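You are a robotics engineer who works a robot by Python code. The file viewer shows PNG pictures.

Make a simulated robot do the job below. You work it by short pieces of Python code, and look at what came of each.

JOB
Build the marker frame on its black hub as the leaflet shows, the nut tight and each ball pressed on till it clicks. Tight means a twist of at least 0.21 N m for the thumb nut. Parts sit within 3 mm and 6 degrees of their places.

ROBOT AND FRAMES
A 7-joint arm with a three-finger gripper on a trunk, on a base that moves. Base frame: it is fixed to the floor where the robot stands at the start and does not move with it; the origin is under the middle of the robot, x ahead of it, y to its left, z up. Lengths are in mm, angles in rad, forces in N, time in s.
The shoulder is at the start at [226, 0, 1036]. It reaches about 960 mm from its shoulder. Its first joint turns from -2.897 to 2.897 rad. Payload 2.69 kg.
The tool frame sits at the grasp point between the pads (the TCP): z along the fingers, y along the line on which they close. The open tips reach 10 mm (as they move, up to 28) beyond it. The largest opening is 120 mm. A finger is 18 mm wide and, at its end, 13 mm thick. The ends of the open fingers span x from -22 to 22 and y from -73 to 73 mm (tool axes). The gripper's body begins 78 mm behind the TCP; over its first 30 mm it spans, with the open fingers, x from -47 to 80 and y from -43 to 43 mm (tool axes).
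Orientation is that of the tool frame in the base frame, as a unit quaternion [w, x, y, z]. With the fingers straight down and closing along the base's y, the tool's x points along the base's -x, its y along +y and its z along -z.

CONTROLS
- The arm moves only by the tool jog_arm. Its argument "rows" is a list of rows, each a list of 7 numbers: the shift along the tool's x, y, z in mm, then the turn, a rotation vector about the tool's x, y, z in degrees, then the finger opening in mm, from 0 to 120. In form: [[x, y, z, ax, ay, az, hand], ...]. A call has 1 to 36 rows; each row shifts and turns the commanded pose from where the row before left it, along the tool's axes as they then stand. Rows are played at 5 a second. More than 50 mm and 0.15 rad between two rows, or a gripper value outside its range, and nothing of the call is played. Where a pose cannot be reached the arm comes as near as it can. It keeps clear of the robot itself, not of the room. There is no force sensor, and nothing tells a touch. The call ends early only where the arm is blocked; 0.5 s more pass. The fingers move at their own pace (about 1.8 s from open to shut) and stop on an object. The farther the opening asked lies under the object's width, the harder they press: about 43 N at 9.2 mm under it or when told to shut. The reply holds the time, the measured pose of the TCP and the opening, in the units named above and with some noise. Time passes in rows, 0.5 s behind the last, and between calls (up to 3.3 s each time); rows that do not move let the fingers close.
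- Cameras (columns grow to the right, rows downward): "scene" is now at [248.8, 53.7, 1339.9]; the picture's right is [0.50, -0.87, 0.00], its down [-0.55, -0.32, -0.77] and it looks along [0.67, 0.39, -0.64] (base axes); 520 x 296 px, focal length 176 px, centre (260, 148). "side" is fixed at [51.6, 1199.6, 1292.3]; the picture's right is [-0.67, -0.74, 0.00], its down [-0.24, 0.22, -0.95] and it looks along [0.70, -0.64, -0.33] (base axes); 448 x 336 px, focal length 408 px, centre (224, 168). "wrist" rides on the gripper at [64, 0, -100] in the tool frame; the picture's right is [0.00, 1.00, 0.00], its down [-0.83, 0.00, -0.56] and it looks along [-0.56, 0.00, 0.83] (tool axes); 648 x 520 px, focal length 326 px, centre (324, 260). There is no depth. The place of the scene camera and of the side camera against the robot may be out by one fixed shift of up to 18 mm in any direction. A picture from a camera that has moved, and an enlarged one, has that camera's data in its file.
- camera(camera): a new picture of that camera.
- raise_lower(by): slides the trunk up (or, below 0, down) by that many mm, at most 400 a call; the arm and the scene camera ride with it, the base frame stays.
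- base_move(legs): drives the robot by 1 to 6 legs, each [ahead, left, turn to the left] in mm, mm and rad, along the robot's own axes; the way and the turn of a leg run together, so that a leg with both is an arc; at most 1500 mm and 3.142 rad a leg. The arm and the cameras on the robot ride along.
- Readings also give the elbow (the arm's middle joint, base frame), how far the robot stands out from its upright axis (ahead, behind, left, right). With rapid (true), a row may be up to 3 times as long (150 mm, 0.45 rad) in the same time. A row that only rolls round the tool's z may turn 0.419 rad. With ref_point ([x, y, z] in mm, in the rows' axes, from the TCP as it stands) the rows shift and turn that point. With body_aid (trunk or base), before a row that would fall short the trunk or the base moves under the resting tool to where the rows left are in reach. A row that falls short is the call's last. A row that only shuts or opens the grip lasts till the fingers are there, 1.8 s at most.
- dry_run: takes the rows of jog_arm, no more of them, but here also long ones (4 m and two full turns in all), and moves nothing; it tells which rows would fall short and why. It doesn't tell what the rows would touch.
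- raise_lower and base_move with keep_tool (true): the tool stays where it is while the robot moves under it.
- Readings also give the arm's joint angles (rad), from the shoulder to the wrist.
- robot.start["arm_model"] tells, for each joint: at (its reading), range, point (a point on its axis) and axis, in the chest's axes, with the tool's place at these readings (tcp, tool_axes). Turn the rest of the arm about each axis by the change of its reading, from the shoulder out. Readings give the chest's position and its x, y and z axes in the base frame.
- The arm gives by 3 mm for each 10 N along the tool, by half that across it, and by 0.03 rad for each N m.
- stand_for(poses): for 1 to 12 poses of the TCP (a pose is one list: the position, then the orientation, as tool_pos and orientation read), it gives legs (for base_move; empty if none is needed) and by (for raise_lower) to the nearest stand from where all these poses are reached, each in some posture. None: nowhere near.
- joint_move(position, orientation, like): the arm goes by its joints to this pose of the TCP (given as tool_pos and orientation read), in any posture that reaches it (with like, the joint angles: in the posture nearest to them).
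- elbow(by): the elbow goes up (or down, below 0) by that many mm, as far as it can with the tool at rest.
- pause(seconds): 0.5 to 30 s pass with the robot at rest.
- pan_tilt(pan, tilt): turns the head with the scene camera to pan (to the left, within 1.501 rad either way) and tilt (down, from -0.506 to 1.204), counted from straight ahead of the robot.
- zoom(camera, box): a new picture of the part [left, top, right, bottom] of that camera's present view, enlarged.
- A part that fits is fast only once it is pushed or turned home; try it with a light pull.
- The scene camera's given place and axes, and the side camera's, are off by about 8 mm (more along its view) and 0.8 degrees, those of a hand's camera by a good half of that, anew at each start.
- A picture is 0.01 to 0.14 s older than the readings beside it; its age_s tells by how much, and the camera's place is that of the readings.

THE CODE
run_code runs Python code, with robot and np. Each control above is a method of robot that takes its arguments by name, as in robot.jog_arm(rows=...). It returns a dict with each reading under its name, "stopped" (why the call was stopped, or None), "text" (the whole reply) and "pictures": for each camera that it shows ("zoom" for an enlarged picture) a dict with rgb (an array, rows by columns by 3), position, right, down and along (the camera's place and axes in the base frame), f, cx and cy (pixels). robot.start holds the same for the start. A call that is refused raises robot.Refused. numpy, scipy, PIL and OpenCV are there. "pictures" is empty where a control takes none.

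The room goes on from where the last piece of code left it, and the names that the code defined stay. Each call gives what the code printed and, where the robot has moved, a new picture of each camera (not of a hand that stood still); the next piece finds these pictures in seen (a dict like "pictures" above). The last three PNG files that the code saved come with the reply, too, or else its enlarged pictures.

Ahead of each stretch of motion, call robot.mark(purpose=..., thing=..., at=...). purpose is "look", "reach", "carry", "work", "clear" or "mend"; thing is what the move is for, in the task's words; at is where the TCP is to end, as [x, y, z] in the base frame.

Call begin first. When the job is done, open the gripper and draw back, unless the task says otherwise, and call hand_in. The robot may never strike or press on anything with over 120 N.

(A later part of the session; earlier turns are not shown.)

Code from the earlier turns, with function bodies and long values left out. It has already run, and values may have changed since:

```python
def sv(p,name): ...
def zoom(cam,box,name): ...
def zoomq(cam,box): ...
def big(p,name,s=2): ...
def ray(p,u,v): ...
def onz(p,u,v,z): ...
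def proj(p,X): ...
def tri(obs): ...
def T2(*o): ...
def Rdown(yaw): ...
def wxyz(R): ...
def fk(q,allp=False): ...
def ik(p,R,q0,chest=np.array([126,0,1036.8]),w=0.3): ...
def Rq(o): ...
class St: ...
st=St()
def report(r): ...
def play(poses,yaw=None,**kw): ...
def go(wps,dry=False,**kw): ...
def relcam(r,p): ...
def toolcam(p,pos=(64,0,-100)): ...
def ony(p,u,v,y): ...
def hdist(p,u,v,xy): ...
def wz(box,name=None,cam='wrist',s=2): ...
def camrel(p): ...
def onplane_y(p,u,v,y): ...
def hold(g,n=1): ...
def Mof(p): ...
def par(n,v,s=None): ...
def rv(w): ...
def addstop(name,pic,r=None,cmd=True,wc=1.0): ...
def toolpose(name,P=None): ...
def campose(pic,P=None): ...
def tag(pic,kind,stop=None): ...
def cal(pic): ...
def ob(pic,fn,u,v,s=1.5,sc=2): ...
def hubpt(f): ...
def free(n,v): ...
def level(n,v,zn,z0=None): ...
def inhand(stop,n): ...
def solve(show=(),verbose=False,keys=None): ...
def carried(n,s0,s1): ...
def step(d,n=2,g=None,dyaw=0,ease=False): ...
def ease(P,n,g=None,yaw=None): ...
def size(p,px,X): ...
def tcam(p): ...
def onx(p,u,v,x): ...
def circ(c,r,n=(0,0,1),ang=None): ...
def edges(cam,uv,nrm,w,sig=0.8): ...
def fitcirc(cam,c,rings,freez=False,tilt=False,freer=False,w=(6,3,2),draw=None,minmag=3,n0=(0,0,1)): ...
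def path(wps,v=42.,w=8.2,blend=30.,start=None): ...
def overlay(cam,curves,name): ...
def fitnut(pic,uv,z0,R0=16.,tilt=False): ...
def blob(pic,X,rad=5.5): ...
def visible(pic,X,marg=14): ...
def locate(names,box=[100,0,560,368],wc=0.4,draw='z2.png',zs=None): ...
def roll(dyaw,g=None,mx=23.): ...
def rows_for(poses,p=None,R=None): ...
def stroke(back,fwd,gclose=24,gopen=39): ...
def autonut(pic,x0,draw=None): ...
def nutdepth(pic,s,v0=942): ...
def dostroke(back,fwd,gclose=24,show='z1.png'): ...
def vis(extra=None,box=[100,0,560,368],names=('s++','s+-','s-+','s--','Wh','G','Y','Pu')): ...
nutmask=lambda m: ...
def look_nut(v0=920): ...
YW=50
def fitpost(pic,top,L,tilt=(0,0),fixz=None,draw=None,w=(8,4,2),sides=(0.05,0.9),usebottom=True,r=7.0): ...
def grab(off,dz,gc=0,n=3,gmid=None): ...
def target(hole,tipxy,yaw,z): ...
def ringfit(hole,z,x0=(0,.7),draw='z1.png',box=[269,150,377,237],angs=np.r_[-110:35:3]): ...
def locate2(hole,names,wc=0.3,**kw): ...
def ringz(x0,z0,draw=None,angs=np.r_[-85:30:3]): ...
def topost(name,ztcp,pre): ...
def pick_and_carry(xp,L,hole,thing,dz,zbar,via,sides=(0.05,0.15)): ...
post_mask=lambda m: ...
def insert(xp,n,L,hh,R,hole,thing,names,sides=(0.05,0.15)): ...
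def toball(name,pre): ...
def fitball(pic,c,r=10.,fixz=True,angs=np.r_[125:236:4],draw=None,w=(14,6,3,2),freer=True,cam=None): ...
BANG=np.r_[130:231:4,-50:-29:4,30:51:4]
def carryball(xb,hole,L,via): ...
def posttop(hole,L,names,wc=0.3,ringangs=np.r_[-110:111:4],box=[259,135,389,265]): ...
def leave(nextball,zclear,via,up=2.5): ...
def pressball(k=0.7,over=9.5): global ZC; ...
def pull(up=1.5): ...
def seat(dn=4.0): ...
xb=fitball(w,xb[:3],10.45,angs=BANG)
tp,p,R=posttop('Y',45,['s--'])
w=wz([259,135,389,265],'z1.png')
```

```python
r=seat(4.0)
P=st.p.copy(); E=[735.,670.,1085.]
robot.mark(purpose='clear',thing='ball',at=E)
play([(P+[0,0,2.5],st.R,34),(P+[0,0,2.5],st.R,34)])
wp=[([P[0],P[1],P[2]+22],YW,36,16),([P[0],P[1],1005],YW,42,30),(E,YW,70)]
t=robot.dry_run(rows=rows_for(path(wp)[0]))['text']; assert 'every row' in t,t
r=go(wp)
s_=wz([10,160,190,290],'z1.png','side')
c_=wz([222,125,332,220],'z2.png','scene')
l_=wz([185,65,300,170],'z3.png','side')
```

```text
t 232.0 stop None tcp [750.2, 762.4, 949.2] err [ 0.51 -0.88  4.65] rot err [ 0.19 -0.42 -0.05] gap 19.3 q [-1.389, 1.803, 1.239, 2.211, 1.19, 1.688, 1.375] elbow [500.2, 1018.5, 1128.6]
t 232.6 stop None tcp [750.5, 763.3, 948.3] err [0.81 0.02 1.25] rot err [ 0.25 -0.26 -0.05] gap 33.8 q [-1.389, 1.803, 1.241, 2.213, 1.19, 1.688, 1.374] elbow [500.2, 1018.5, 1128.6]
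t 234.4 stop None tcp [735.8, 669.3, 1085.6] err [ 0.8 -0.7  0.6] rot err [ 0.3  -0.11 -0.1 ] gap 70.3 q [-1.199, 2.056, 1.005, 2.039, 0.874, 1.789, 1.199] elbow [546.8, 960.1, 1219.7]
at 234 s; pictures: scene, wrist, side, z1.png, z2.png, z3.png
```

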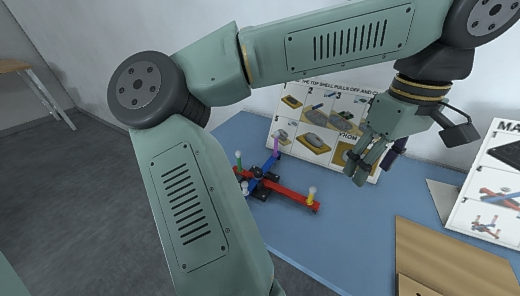

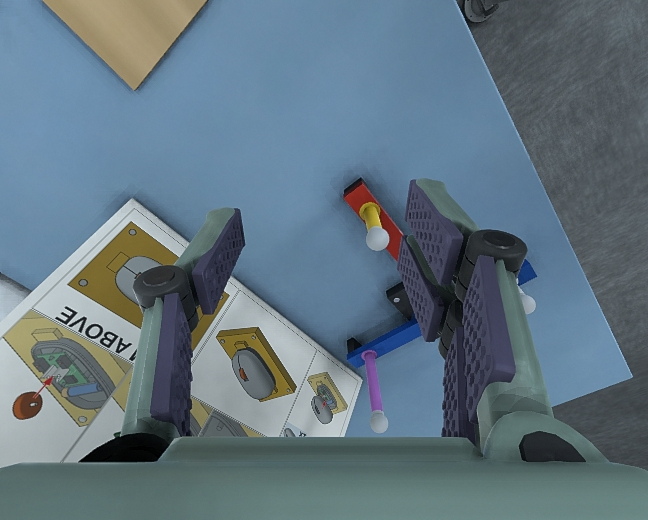

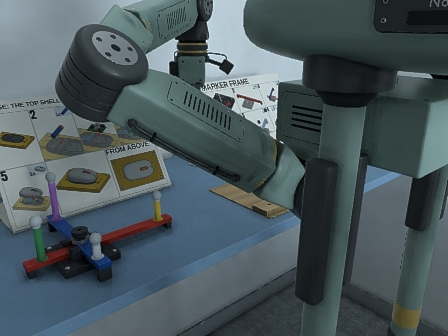

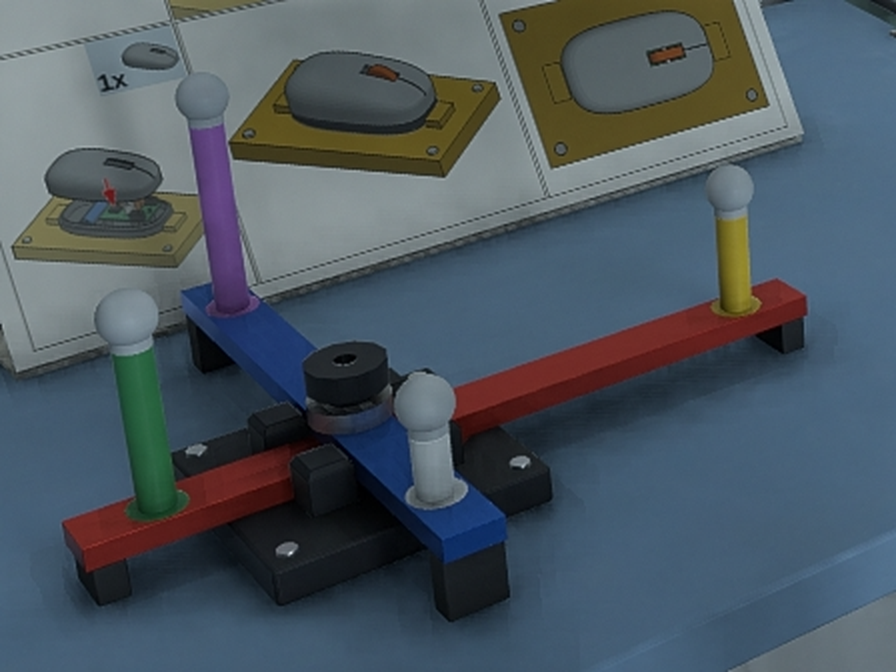

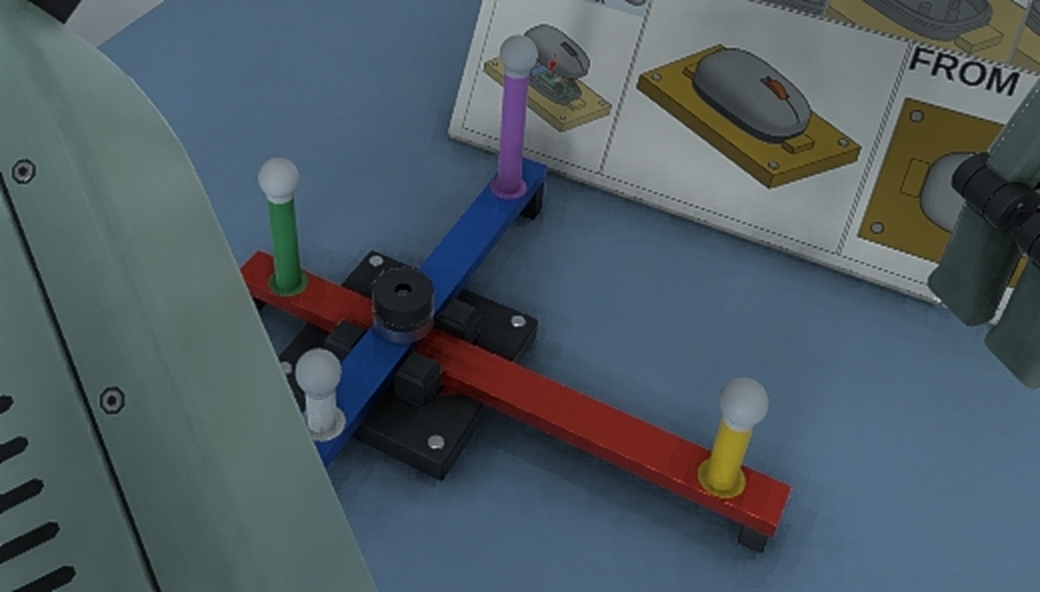

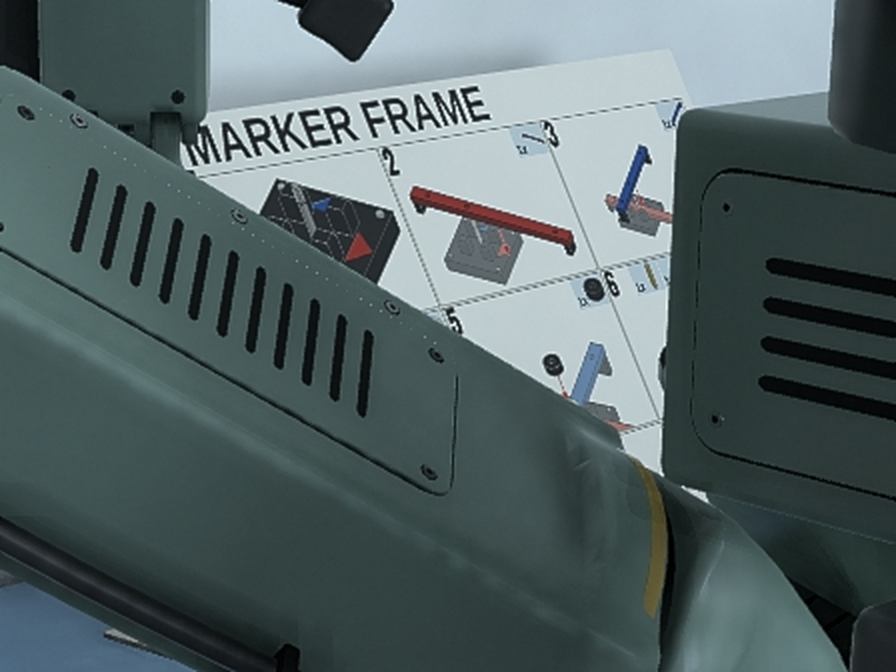

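```python
a=wz([20,205,115,285],'z1.png','side')
b=wz([130,185,185,235],'z2.png','side')
c=wz([30,165,95,225],'z3.png','side')
```

```text
at 234 s; pictures: z1.png, z2.png, z3.png
```

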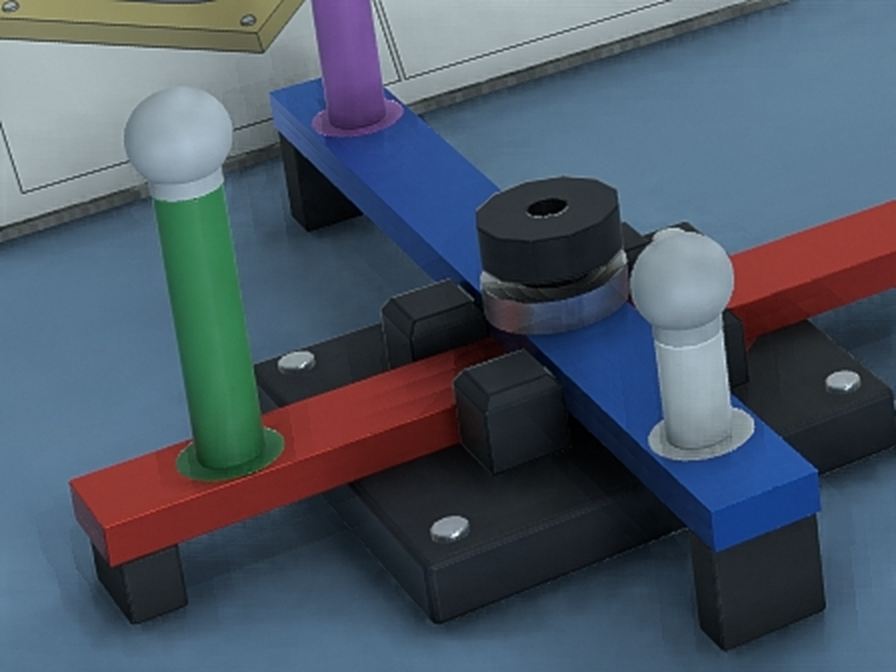

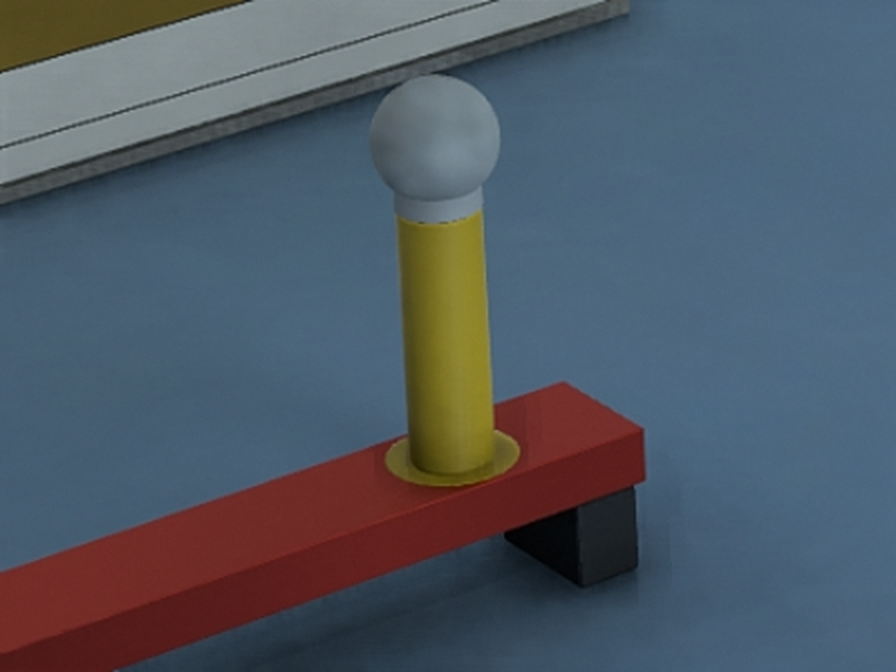

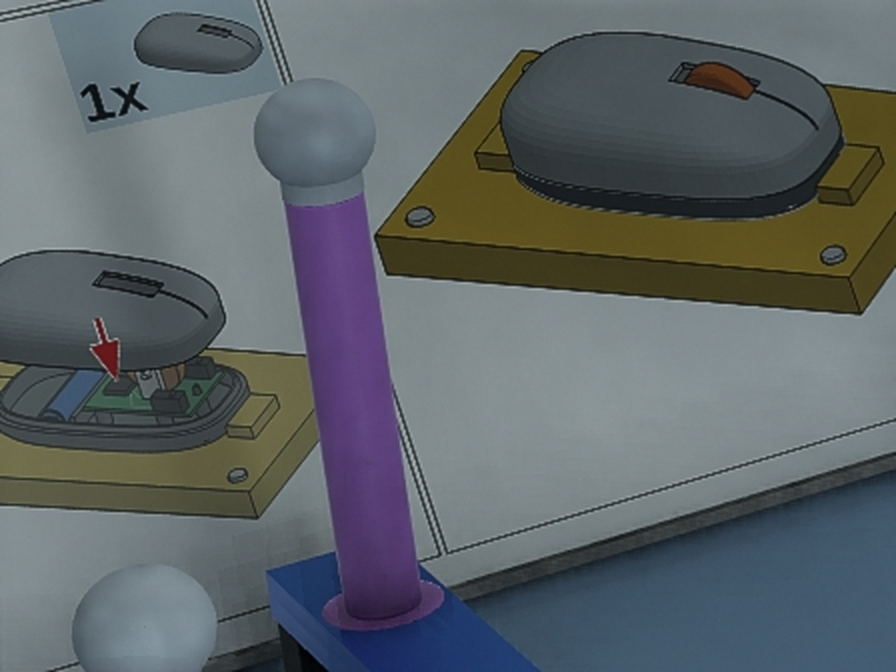

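Request:
hand_in()

```text
Handed in.
```

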